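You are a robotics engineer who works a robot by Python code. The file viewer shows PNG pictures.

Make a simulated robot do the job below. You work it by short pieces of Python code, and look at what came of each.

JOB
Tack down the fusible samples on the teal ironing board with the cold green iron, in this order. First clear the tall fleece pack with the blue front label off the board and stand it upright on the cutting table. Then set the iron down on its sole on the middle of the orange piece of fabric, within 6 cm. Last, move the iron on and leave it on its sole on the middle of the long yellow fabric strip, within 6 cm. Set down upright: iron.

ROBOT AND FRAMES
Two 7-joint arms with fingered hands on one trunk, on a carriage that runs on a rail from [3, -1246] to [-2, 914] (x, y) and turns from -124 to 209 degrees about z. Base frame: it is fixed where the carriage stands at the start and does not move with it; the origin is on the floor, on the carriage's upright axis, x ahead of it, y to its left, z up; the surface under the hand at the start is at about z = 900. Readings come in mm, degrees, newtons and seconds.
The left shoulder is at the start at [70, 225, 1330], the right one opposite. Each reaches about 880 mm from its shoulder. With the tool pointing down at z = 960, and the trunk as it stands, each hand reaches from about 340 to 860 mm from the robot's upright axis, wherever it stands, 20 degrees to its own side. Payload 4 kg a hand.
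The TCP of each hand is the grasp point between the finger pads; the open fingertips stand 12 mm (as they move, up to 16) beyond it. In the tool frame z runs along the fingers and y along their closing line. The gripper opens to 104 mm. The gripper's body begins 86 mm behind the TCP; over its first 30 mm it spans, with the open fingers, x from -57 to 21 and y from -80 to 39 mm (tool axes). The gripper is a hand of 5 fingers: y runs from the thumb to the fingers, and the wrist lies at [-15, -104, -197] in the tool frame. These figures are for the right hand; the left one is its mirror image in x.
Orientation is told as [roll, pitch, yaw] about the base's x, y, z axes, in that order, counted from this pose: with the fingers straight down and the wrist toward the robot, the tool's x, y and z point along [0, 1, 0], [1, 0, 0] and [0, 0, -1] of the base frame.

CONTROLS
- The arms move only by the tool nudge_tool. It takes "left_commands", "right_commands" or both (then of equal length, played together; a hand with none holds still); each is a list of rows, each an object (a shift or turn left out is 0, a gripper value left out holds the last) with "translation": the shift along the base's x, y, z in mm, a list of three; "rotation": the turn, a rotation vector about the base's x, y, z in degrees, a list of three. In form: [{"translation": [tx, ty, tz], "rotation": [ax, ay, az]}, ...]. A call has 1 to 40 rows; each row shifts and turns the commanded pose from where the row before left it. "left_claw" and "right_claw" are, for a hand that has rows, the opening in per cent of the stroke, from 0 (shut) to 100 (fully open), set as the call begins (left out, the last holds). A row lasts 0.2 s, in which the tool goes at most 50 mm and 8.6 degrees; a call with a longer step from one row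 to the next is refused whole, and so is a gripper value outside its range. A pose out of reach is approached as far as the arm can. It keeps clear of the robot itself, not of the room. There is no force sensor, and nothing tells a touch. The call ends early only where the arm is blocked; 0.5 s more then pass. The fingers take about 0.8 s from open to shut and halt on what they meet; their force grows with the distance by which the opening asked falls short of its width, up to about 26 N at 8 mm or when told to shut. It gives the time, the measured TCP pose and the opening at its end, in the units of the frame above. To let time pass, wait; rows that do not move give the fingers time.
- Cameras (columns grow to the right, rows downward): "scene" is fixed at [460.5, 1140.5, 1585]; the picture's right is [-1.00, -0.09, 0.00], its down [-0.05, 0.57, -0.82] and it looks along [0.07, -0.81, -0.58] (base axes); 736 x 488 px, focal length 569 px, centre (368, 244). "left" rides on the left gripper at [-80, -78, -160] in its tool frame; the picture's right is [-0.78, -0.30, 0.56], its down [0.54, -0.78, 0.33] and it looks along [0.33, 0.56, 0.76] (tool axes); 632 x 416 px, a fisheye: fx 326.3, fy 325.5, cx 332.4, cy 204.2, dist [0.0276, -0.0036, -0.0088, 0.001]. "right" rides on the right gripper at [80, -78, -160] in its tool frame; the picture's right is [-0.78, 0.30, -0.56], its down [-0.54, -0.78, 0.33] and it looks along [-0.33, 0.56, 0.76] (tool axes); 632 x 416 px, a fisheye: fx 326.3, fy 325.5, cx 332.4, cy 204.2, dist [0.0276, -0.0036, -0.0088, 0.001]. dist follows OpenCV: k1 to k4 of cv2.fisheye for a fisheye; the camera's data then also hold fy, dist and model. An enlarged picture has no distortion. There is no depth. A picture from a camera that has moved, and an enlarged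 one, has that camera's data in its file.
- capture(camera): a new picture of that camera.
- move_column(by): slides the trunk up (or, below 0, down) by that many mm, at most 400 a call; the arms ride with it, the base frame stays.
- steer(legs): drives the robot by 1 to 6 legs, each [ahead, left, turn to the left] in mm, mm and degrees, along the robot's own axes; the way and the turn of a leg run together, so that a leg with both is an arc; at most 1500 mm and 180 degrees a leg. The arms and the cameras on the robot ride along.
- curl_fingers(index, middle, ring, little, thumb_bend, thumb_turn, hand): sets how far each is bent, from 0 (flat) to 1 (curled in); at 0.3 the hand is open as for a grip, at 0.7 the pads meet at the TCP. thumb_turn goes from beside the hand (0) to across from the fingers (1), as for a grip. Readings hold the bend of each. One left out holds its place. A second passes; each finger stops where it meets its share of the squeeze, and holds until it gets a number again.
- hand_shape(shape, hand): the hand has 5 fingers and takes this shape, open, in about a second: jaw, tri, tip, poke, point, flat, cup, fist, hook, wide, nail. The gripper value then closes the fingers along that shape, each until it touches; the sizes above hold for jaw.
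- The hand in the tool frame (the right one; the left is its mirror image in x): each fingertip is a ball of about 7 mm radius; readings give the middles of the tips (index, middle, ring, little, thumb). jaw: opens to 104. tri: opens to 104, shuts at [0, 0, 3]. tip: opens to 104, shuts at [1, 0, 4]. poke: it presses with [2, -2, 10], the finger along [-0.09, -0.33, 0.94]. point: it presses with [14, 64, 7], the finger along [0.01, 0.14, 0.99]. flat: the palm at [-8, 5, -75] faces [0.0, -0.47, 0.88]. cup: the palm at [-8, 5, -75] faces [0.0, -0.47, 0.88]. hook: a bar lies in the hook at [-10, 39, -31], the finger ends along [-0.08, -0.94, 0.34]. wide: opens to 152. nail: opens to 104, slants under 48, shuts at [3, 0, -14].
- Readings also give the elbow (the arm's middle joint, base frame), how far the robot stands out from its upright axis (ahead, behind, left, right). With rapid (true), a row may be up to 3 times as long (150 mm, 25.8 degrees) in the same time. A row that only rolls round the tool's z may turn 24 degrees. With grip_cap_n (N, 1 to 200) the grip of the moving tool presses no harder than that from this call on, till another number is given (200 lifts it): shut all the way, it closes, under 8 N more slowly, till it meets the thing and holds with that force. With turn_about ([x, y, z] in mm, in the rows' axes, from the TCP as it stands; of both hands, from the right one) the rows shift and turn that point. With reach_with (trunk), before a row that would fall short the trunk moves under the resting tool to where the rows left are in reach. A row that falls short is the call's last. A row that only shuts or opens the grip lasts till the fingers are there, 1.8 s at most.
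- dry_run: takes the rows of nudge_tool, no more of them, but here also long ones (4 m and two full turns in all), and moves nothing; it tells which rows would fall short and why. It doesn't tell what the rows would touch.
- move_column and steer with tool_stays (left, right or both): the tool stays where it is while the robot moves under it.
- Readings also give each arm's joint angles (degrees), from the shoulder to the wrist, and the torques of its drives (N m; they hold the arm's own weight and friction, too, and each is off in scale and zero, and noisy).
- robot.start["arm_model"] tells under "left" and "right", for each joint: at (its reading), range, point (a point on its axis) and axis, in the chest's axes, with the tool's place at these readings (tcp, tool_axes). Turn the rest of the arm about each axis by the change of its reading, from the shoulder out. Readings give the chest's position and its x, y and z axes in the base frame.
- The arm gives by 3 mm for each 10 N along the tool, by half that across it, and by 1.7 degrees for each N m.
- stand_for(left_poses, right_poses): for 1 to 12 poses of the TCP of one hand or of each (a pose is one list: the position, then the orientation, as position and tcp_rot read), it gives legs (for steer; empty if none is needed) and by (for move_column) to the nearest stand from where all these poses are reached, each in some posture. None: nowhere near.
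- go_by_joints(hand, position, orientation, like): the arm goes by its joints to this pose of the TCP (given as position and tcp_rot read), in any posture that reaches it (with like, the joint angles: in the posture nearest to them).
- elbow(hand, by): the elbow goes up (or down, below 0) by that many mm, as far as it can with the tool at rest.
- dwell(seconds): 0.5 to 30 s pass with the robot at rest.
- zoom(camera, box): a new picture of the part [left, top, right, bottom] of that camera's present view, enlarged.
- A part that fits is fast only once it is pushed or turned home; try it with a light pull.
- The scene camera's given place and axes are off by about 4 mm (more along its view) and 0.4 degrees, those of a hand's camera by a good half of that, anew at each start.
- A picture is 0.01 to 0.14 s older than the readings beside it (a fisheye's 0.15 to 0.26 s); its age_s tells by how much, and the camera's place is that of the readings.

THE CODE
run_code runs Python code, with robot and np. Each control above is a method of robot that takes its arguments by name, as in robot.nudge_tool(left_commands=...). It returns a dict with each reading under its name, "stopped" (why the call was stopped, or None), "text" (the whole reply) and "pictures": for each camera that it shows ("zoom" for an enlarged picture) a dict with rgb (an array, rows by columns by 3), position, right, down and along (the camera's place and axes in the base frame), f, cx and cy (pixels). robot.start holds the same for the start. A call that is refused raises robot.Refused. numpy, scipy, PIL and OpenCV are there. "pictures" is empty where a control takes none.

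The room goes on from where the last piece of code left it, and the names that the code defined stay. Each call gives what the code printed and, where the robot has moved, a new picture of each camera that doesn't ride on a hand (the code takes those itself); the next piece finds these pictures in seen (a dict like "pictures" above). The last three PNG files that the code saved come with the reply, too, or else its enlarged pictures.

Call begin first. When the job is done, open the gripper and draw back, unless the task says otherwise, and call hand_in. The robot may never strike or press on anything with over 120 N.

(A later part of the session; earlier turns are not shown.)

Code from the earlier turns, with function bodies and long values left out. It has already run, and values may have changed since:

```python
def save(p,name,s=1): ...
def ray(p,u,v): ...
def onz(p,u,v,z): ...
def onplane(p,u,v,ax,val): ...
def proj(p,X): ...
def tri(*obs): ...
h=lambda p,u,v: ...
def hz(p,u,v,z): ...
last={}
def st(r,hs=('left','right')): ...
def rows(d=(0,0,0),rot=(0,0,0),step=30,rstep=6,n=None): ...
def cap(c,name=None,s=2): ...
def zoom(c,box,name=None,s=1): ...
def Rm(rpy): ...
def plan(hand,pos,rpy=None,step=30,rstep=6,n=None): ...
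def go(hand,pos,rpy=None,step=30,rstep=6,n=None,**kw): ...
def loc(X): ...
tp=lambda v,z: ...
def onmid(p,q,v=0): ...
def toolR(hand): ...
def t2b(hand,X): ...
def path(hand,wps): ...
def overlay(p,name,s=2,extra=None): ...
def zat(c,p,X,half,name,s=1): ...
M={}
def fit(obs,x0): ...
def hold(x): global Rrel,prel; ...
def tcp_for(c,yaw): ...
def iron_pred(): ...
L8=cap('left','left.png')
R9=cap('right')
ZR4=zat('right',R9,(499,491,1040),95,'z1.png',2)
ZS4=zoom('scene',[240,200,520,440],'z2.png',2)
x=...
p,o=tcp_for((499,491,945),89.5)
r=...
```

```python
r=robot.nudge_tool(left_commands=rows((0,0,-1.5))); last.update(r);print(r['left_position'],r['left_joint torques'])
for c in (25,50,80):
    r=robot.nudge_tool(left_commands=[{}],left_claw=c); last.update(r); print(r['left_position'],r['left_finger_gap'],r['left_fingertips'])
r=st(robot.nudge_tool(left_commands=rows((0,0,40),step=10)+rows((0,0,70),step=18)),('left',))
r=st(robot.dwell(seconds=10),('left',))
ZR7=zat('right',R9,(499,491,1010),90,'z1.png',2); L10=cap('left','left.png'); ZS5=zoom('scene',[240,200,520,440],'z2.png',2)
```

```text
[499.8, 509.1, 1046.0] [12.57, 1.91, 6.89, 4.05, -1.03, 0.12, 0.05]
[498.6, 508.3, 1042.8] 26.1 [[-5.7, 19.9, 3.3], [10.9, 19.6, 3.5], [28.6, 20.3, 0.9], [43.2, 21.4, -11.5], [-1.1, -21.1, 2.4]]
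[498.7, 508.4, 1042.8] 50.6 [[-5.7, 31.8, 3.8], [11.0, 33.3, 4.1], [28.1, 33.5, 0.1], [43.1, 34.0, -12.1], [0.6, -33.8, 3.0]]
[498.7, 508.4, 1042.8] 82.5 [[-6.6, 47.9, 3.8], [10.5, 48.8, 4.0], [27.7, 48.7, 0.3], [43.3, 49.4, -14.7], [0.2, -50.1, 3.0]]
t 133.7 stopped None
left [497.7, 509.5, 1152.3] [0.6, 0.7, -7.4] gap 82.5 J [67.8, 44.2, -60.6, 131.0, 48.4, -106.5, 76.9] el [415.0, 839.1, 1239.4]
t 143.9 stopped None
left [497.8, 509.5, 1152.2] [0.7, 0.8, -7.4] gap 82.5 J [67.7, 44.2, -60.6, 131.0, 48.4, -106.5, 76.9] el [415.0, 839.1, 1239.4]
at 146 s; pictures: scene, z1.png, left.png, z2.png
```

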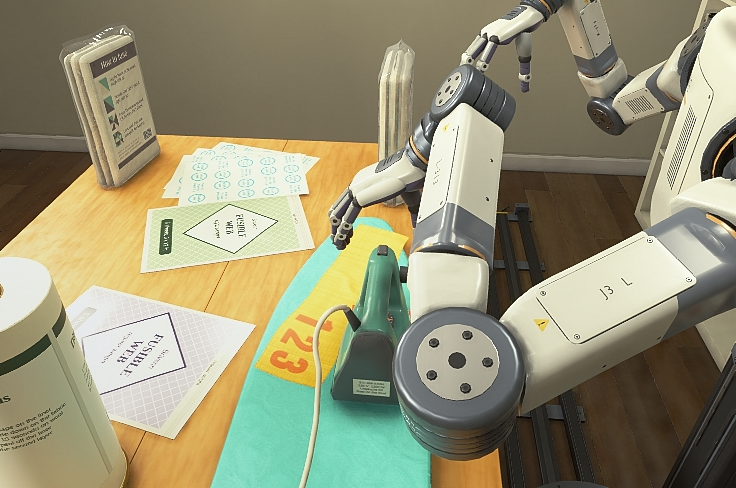

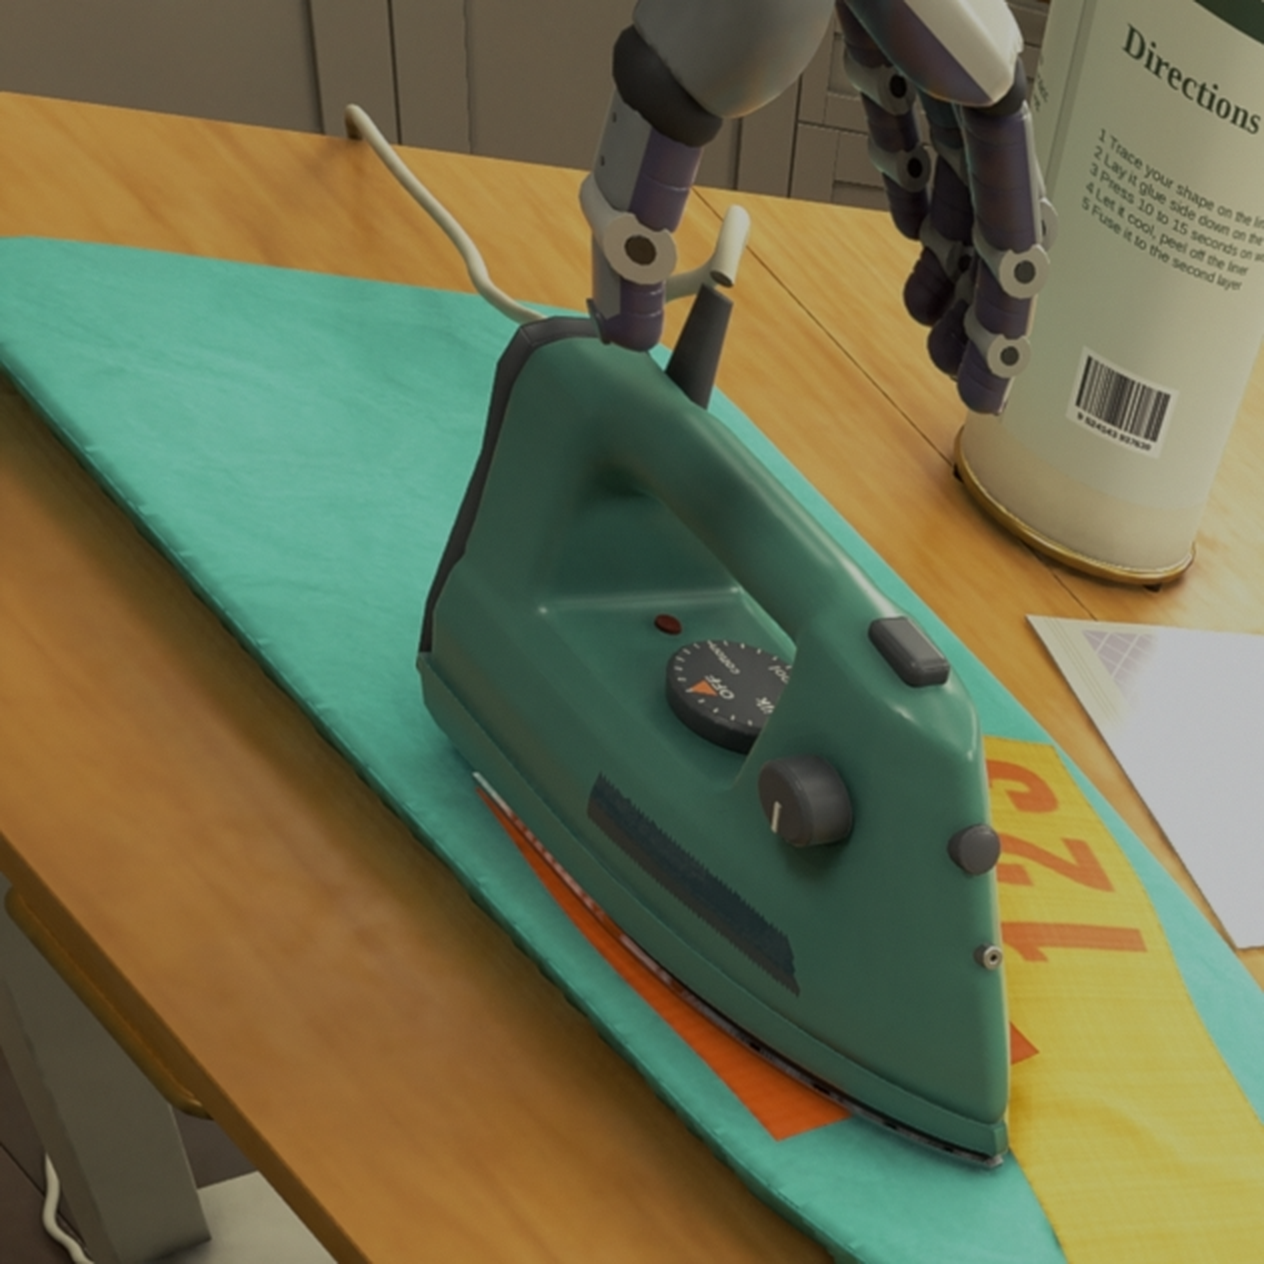

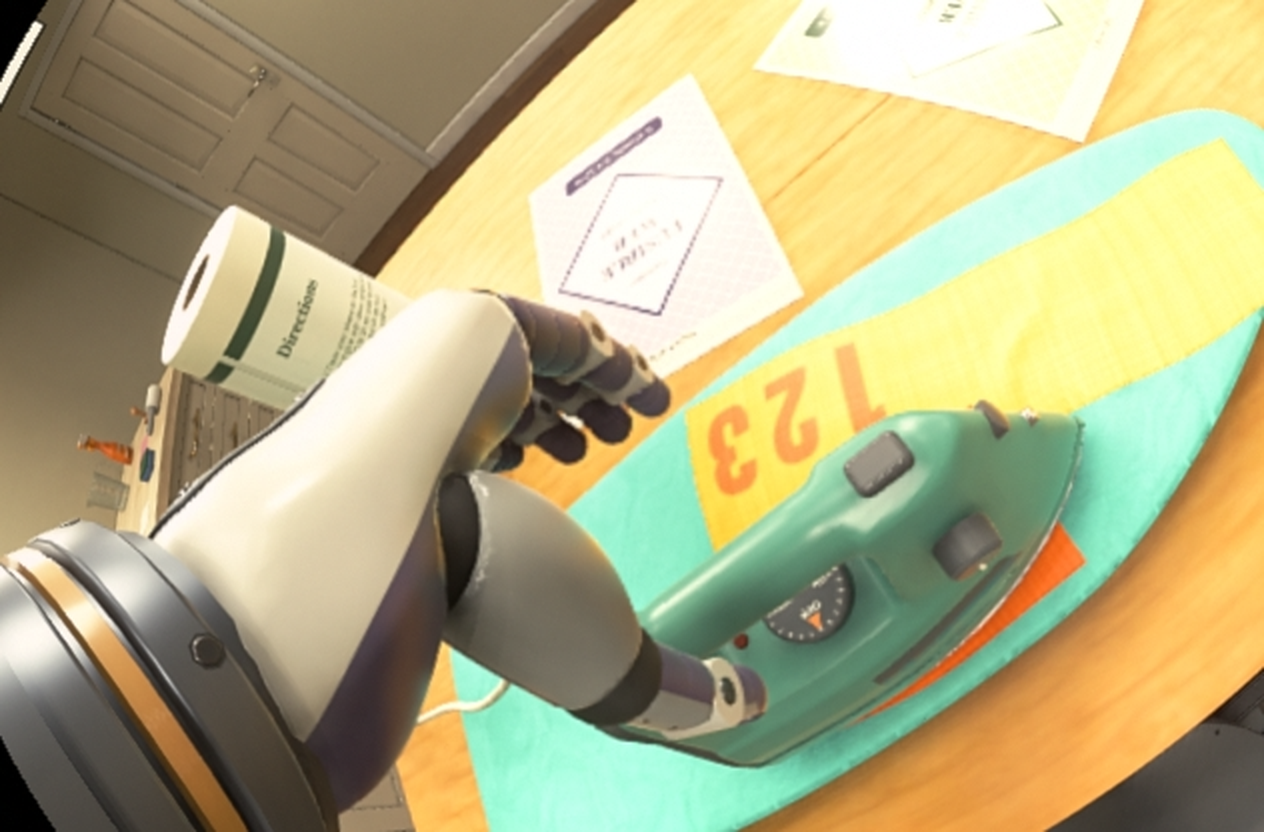

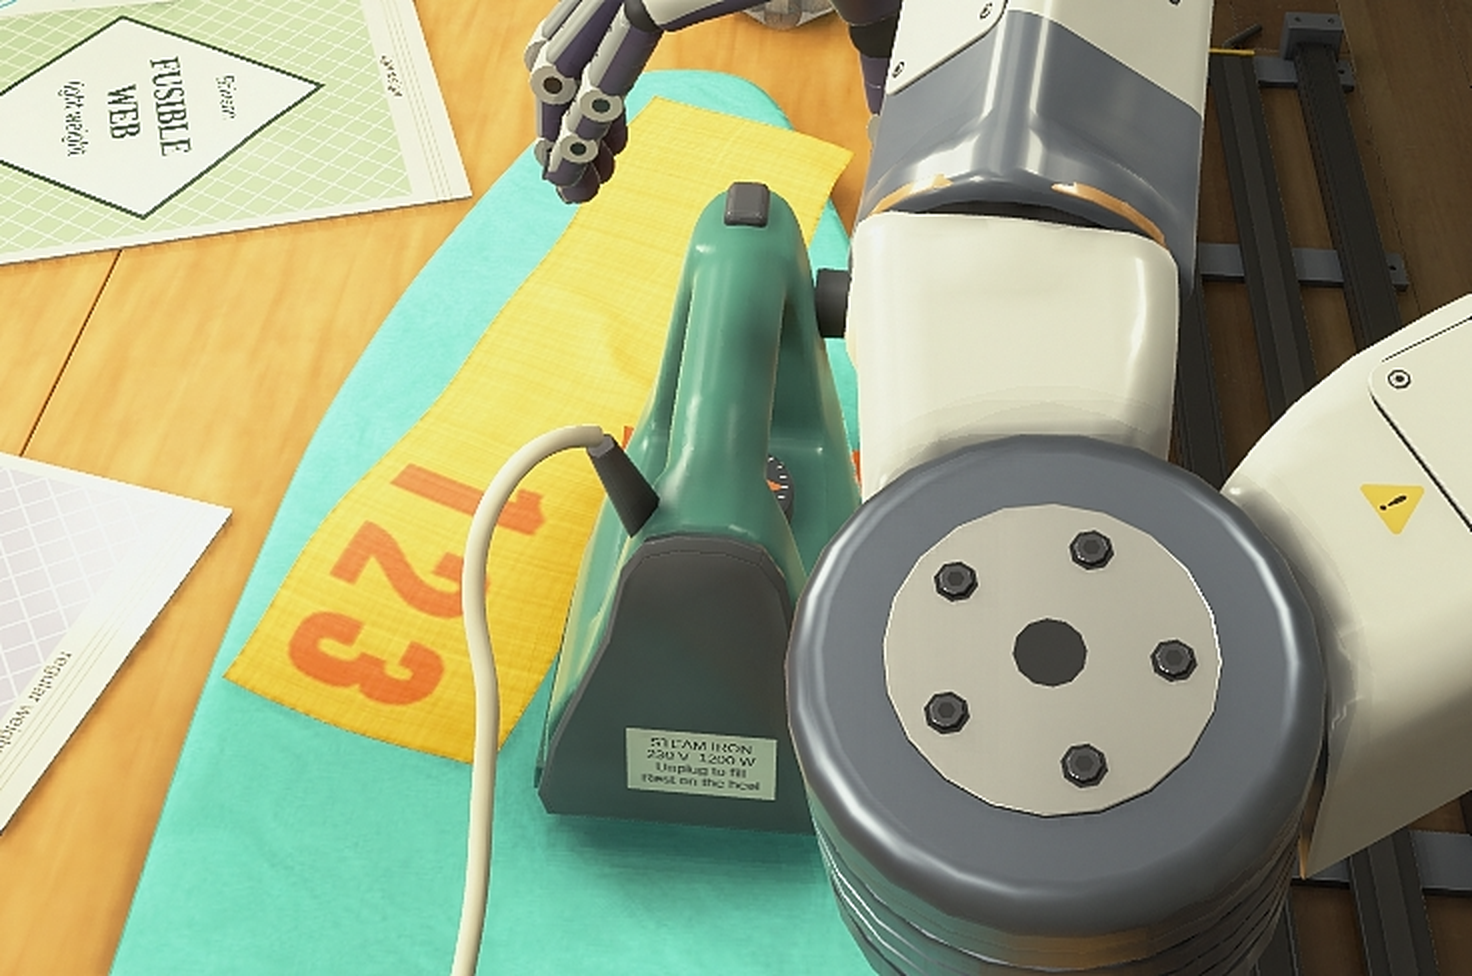

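```python
x=fit([(ZR7,'button',914,645),(ZR7,'cap',978,850),(ZR7,'nozzle',992,957),(ZR7,'lamp',668,623),(ZR7,'tri',703,688),(ZR7,'corner2',473,779),(ZR7,'nose',994,1165),
(L10,'button',878,459),(L10,'cap',990,415),(L10,'tri',817,620),(L10,'lamp',741,640),(ZS5,'boot',601,446),(ZS5,'button',747,198)],[500,361,929,0,0,89])
print('centre',x[:3]+Rm(x[3:]).apply([130,0,0]))
p1,o1=tcp_for((571,365,929),74); print(p1,o1)
wp=[[498.7,508.5,1046,0.4,0.9,-7.5],[498.7,508.5,1100,0.4,0.9,-7.5],[p1[0],p1[1],1100,*o1],[*p1,*o1],[p1[0],p1[1],1200,*o1]]
print(robot.dry_run(left_commands=path('left',wp))['text'])
go('left',(498.7,508.5,1085),(0.4,0.8,-7.0),step=15)
go('left',(498.7,508.5,1048),(0.4,0.8,-7.0),step=8)
ZR8=zat('right',R9,(499,491,1010),90,'z1.png',1); L11=cap('left','left.png')
```

```text
iron nose,rpy [499.9  361.64 926.66  -0.39  -0.37  89.6 ] rms 1.054467768941247
centre [500.79 491.63 927.5 ]
[ 574.02  382.81 1046.08] [  0.48   1.05 -23.12]
every row is in reach
left fingertips at the last pose, as now bent (base frame): [[617.0, 358.0, 1195.0], [624.0, 373.0, 1195.0], [631.0, 389.0, 1199.0], [638.0, 402.0, 1214.0], [529.0, 402.0, 1198.0]]
t 149.4 stopped None
left [499.0, 508.3, 1085.8] [0.0, 0.8, -7.5] gap 82.5 J [59.7, 45.8, -65.5, 130.2, 38.4, -99.1, 77.7] el [397.3, 845.8, 1210.1]
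t 150.9 stopped None
left [500.7, 508.6, 1047.8] [0.6, 0.8, -7.0] gap 82.5 J [56.8, 45.9, -69.3, 128.6, 33.5, -95.7, 79.0] el [388.8, 849.6, 1193.6]
at 152 s; pictures: scene, z1.png, left.png
```

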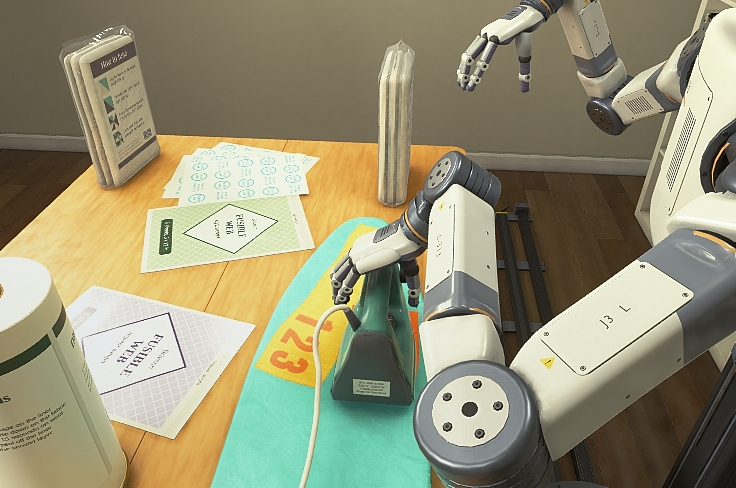

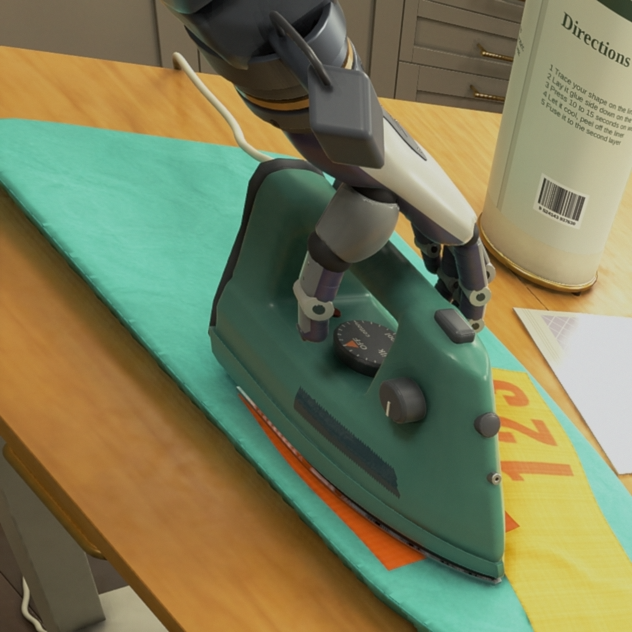

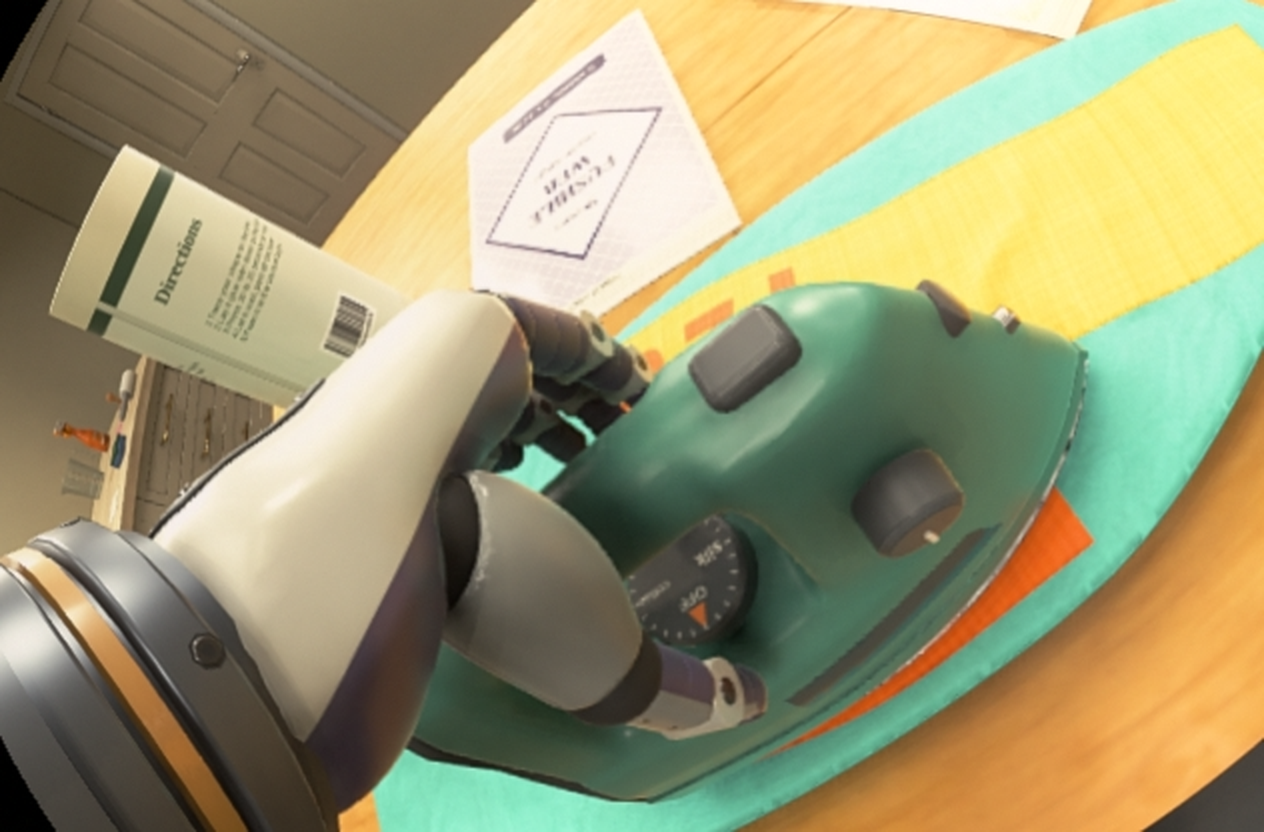

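```python
r=st(robot.nudge_tool(left_commands=rows((-1.5,0,-1.5)),left_claw=45),('left',))
r=st(robot.nudge_tool(left_commands=[{}],left_claw=0,grip_cap_n=200),('left',))
r=st(robot.dwell(seconds=1.0),('left',)); print(r['left_bend'],r['left_fingertips'])
r=st(robot.nudge_tool(left_commands=rows((0,0,20),step=4)+rows((0,0,30),step=8)),('left',)); print(r['left_bend'],r['left_fingertips'],r['left_joint torques'])
ZR9=zat('right',R9,(499,491,1030),90,'z1.png',2); L12=cap('left','left.png')
```

```text
t 154.5 stopped None
left [497.6, 509.9, 1046.0] [0.6, 0.7, -7.0] gap 56.0 J [56.5, 46.1, -69.4, 128.8, 33.1, -95.5, 79.2] el [388.1, 851.0, 1195.8]
t 157.0 stopped None
left [497.3, 509.1, 1045.1] [0.6, 0.9, -6.8] gap 4.9 J [56.4, 46.0, -69.5, 128.9, 33.0, -95.9, 79.6] el [387.2, 847.7, 1192.7]
t 158.1 stopped None
left [497.9, 508.7, 1043.7] [0.4, 0.7, -6.7] gap 5.7 J [56.3, 45.9, -69.6, 128.8, 32.6, -95.7, 79.6] el [388.2, 850.4, 1195.4]
[0.71, 0.72, 0.71, 0.69, 0.68, 1.0] [[-7.1, 7.2, 1.3], [11.3, 1.5, 0.9], [28.2, 3.2, 1.2], [42.0, 11.1, -12.2], [-1.2, -3.3, -0.3]]
t 161.0 stopped None
left [499.2, 507.0, 1095.6] [0.3, 1.0, -6.8] gap 5.7 J [61.2, 45.1, -65.1, 130.5, 40.0, -101.3, 78.5] el [401.9, 841.2, 1214.5]
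[0.71, 0.72, 0.71, 0.7, 0.68, 1.0] [[-7.1, 7.2, 1.3], [11.3, 1.5, 0.9], [28.2, 3.2, 1.2], [42.2, 9.2, -13.3], [-1.2, -3.3, -0.3]] [17.73, 0.82, 10.57, 3.76, -1.9, 0.53, 0.1]
at 162 s; pictures: scene, z1.png, left.png
```

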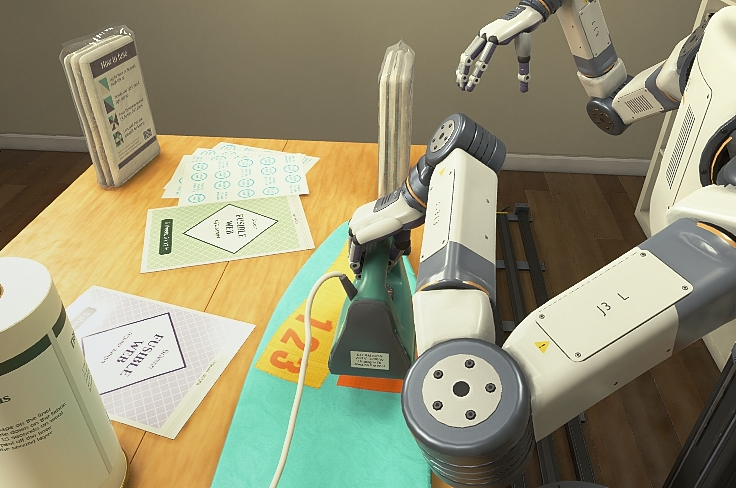

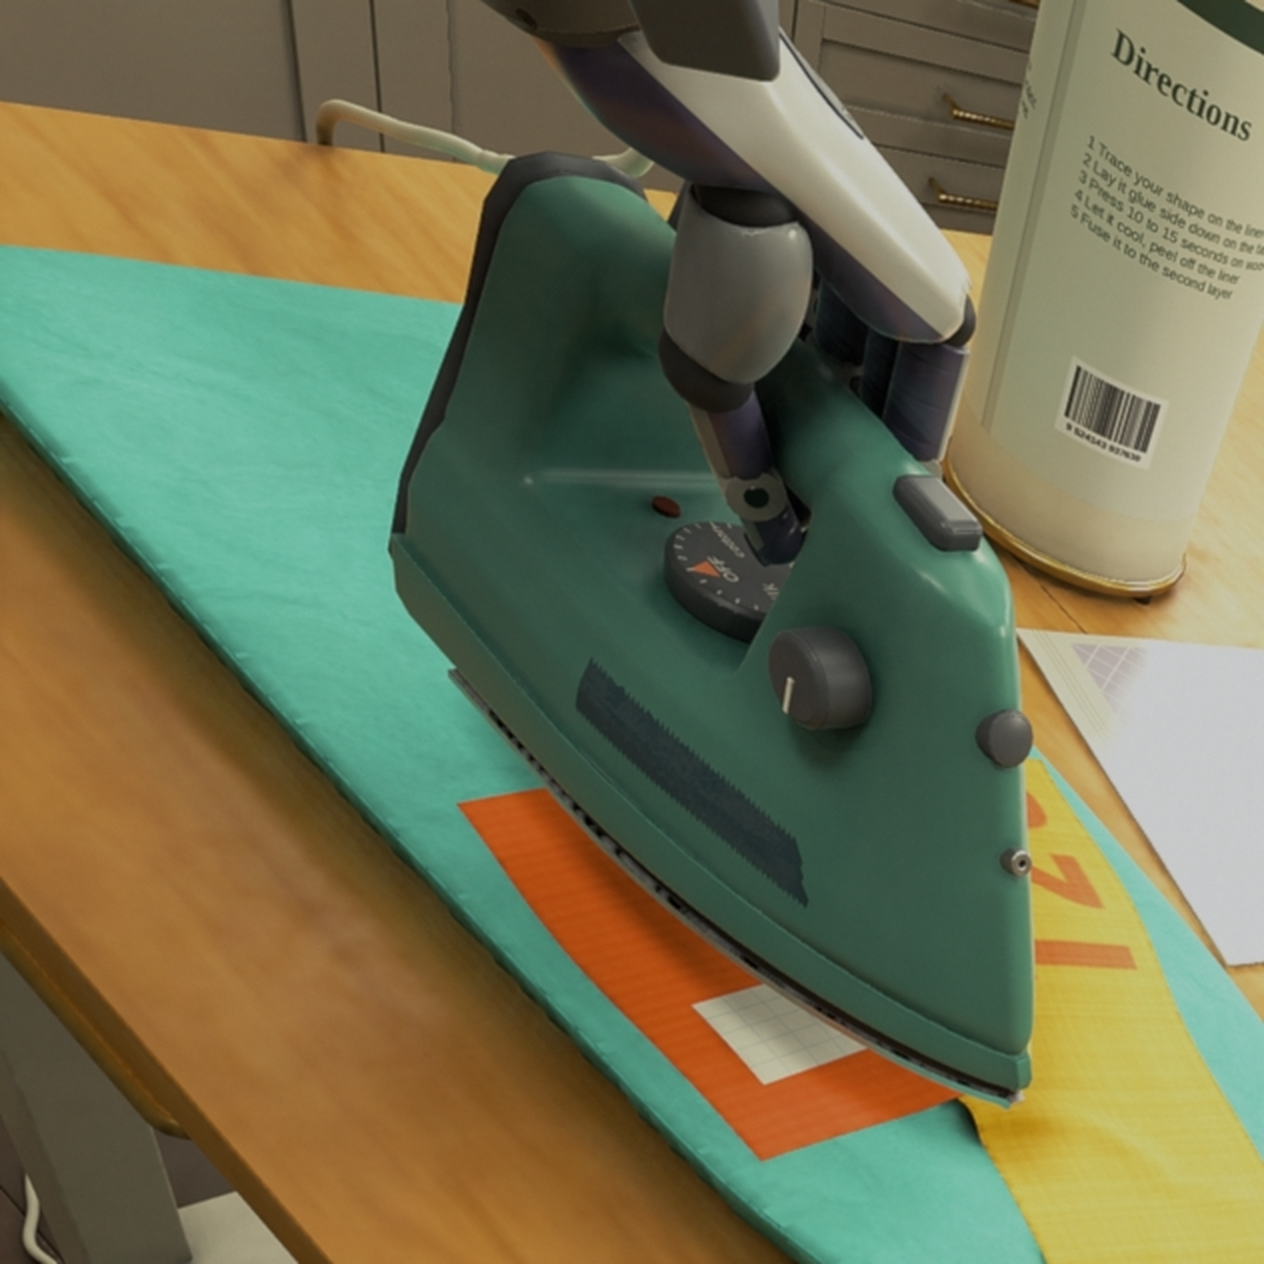

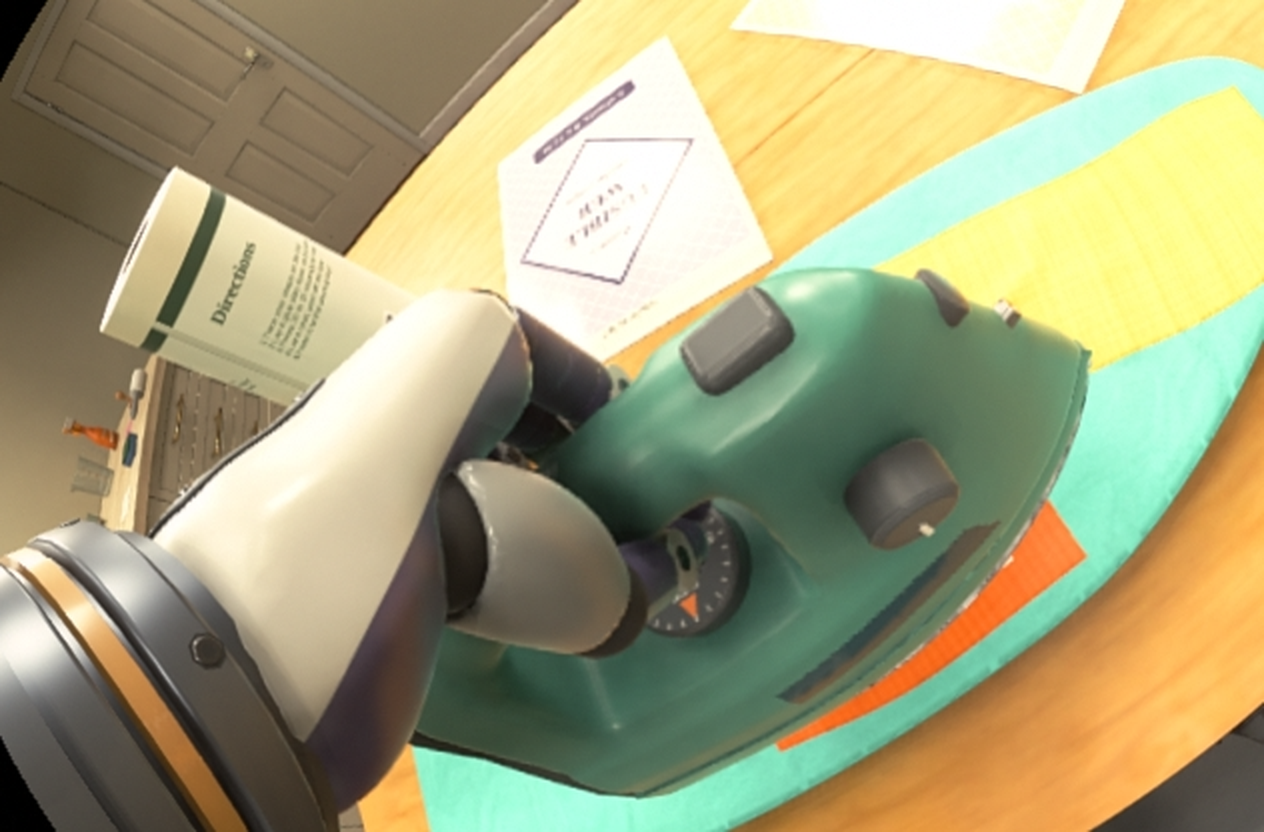

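```python
x=fit([(ZR9,'button',938,503),(ZR9,'cap',1010,737),(ZR9,'nozzle',1021,863),(ZR9,'lamp',666,506),(ZR9,'tri',704,569),(ZR9,'corner2',449,677),(ZR9,'nose',1017,1102),
(L12,'button',732,333),(L12,'cap',937,294),(L12,'nozzle',1007,307),(L12,'tri',689,607),(L12,'nose',1089,360)],iron_pred())
hold(x)
p,o=tcp_for((571,365,980),74); print(p,o)
r=go('left',p,o,step=10,rstep=2)
R10=cap('right');ZR10=zat('right',R10,(571,365,1020),115,'z1.png',2); L13=cap('left','left.png'); ZS6=zoom('scene',[200,170,480,410],'z2.png',2)
```

```text
iron nose,rpy [499.23 360.15 978.2    1.19   0.49  89.52] rms 1.2364698748528637
prel [   5.17  -17.23 -118.35] [ 0.22  0.9  96.31]
[ 571.8   381.25 1098.59] [  0.92  -0.12 -22.31]
t 167.8 stopped None
left [570.1, 380.9, 1098.0] [1.1, 0.2, -21.7] gap 4.7 J [67.8, 27.1, -68.3, 105.6, 39.7, -89.2, 60.8] el [441.7, 742.4, 1217.3]
at 170 s; pictures: scene, z1.png, left.png, z2.png
```

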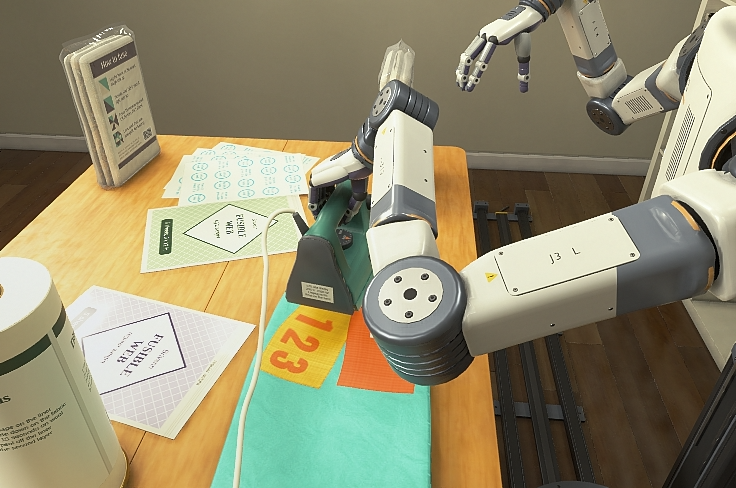

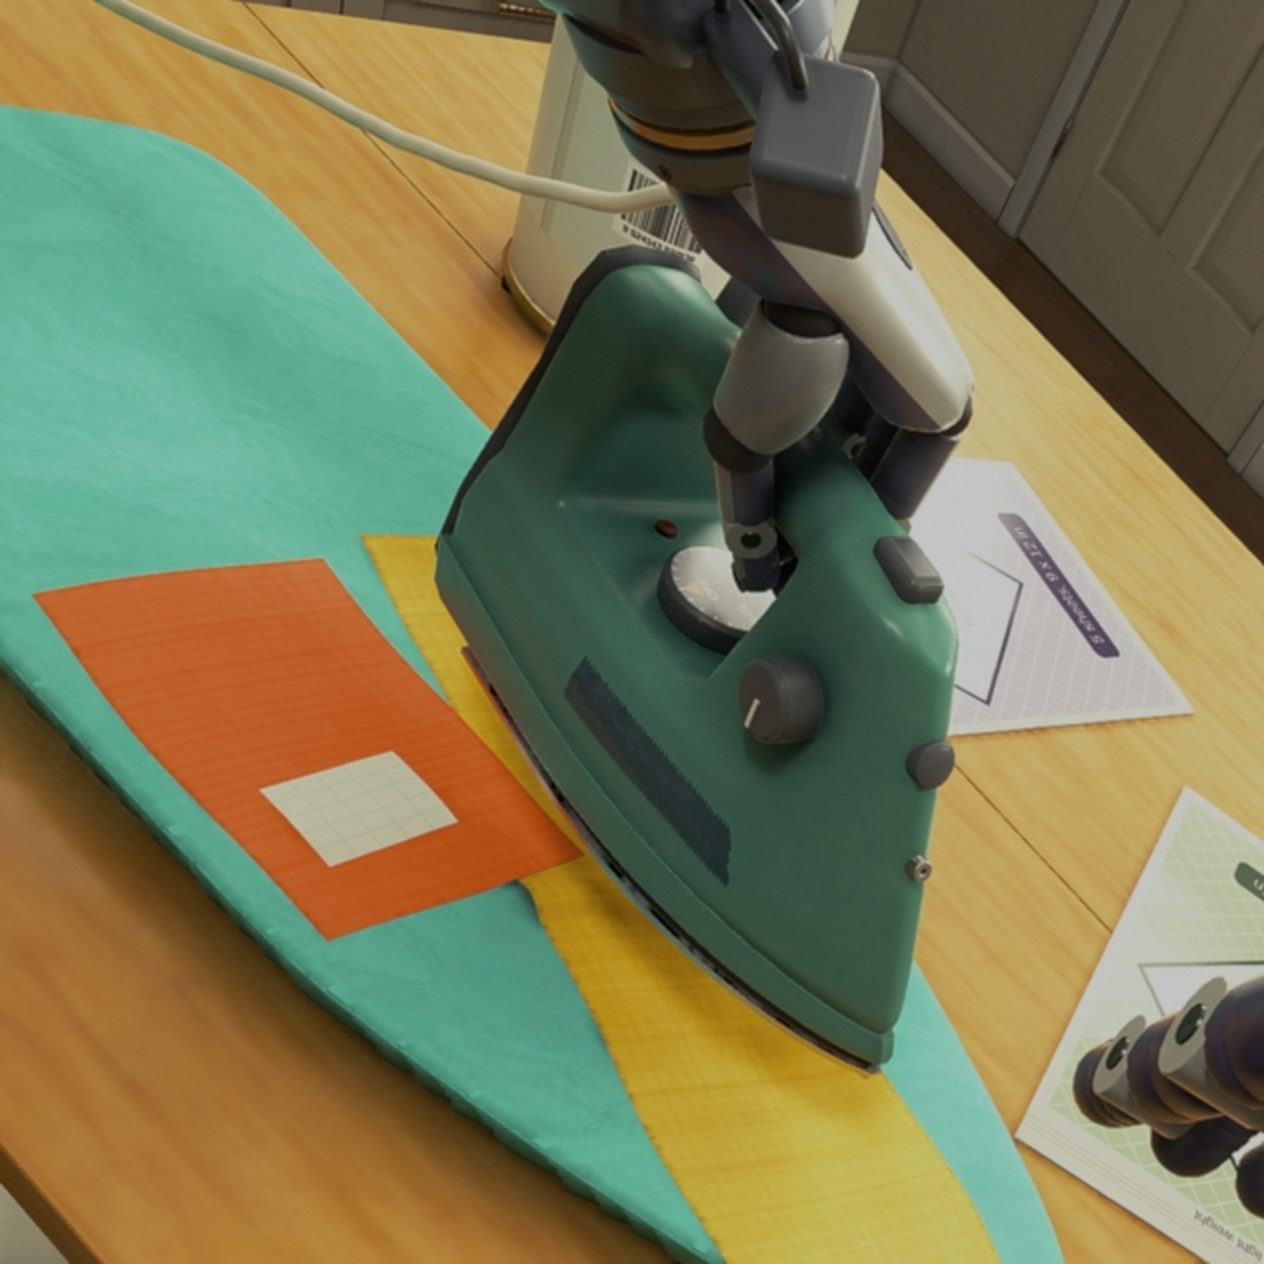

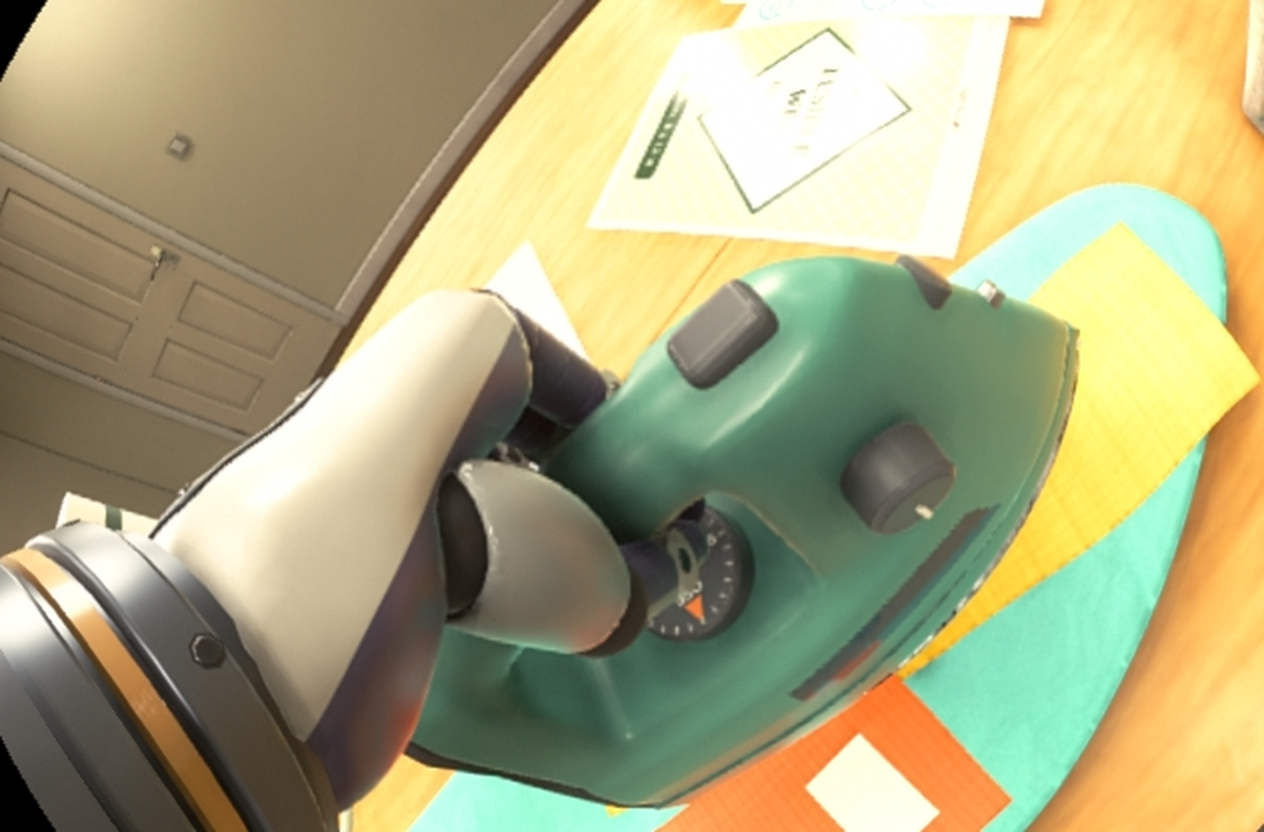

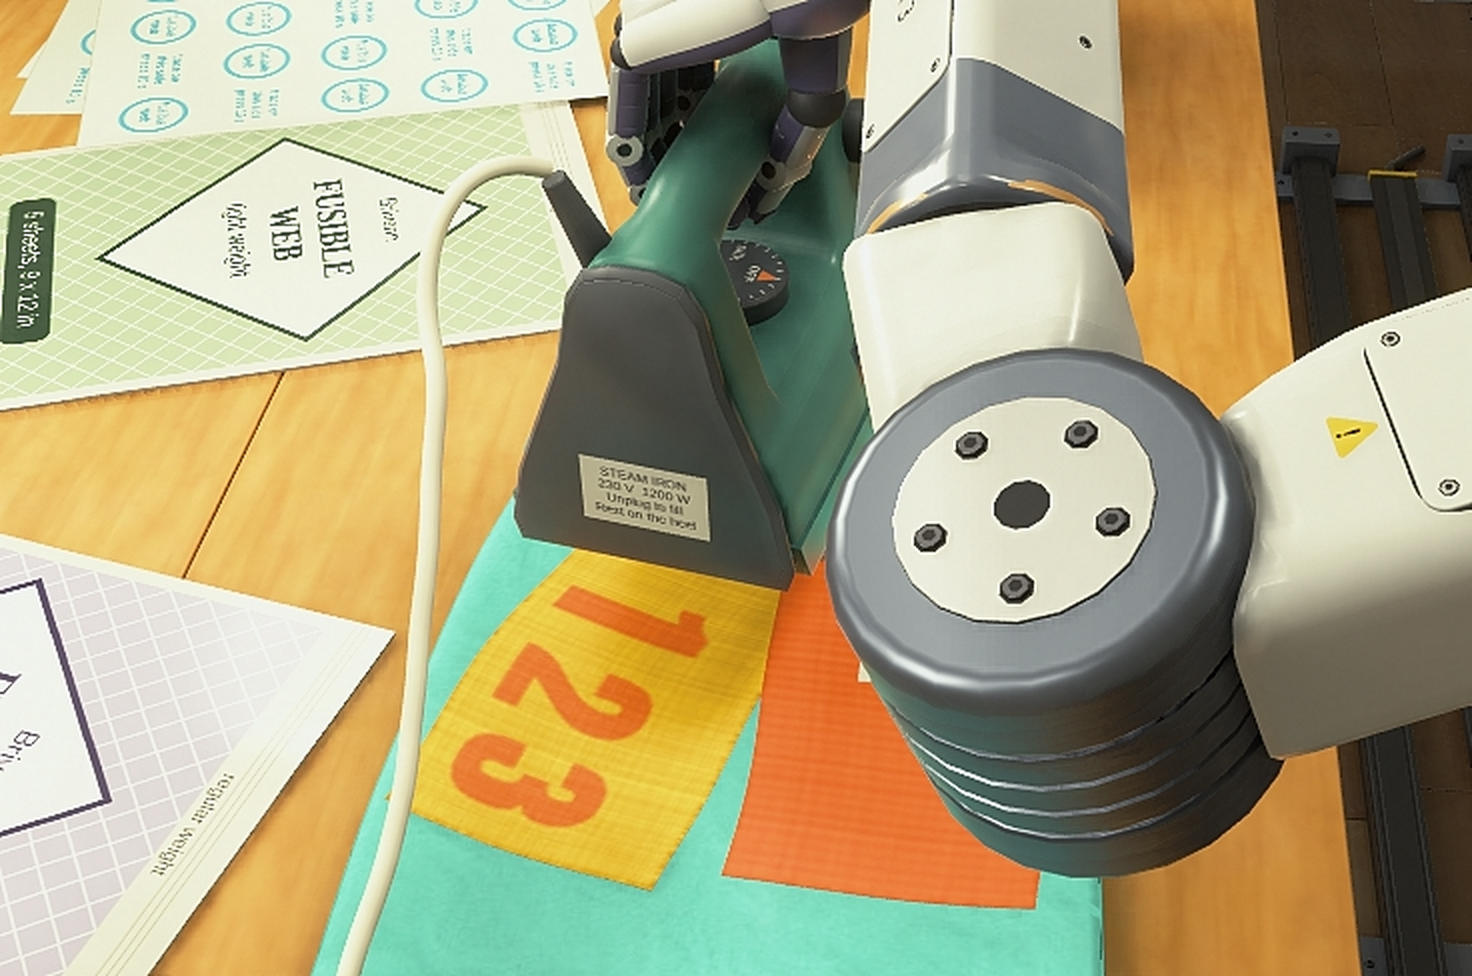

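```python
x=fit([(ZR10,'button',912,563),(ZR10,'cap',935,765),(ZR10,'nozzle',923,869),(ZR10,'lamp',665,527),(ZR10,'tri',694,588),(ZR10,'corner2',462,655),(ZR10,'nose',874,1073),
(L13,'button',716,327),(L13,'cap',919,278),(L13,'nozzle',990,288),(L13,'tri',695,608),(L13,'nose',1079,339),(ZS6,'boot',555,179),(ZS6,'tri',766,276)],iron_pred())
hold(x)
p,o=tcp_for((571,365,945),74); print(p,o)
r=go('left',p,o,step=7,rstep=0.7)
r=go('left',p+[0,0,-8],o,step=3,rstep=0.7)
print(r['left_joint torques']); t0=r['left_joint torques'][0]
for i in range(7):
    r=robot.nudge_tool(left_commands=rows((0,0,-2.5),step=3)); last.update(r)
    print(r['stopped'],r['left_position'],r['left_tcp_rot'],r['left_joint torques'])
    if r['left_joint torques'][0]<t0-3.2: break
ZR11=zat('right',R10,(571,365,1000),115,'z1.png',2); L14=cap('left','left.png')
```

```text
iron nose,rpy [540.65 235.97 985.25  -0.29   0.71  77.92] rms 1.5163697862572154
prel [   4.89  -19.57 -113.99] [-0.31  1.83 99.63]
[ 574.64  381.09 1059.58] [  1.75   0.61 -25.62]
t 174.7 stopped None
left [574.4, 381.6, 1059.5] [1.7, 0.1, -26.0] gap 5.6 J [64.7, 28.1, -70.6, 103.6, 37.8, -82.4, 56.9] el [434.5, 748.8, 1203.3]
t 176.0 stopped None
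left [574.5, 381.1, 1052.7] [1.5, 0.6, -25.6] gap 4.8 J [64.8, 27.9, -71.5, 102.8, 38.0, -82.0, 57.4] el [432.9, 745.8, 1199.6]
[22.14, -1.73, 12.28, 5.18, -1.73, 1.3, 0.04]
None [574.5, 380.2, 1049.7] [1.5, 0.6, -25.6] [22.07, -0.85, 12.05, 5.24, -1.69, 1.3, 0.02]
None [574.5, 381.3, 1047.6] [1.7, 0.7, -25.8] [21.77, -0.66, 12.03, 4.87, -1.71, 1.33, -0.01]
None [574.9, 380.3, 1045.5] [1.7, 0.7, -25.8] [21.69, -0.79, 11.95, 5.05, -1.68, 1.3, -0.02]
None [575.3, 379.9, 1043.8] [1.6, 0.6, -25.8] [20.09, -1.17, 10.7, 4.32, -1.31, 1.07, -0.04]
None [575.2, 379.8, 1043.4] [1.6, 0.5, -25.8] [18.08, -0.4, 9.29, 3.77, -1.14, 0.98, 0.01]
at 181 s; pictures: scene, z1.png, left.png
```

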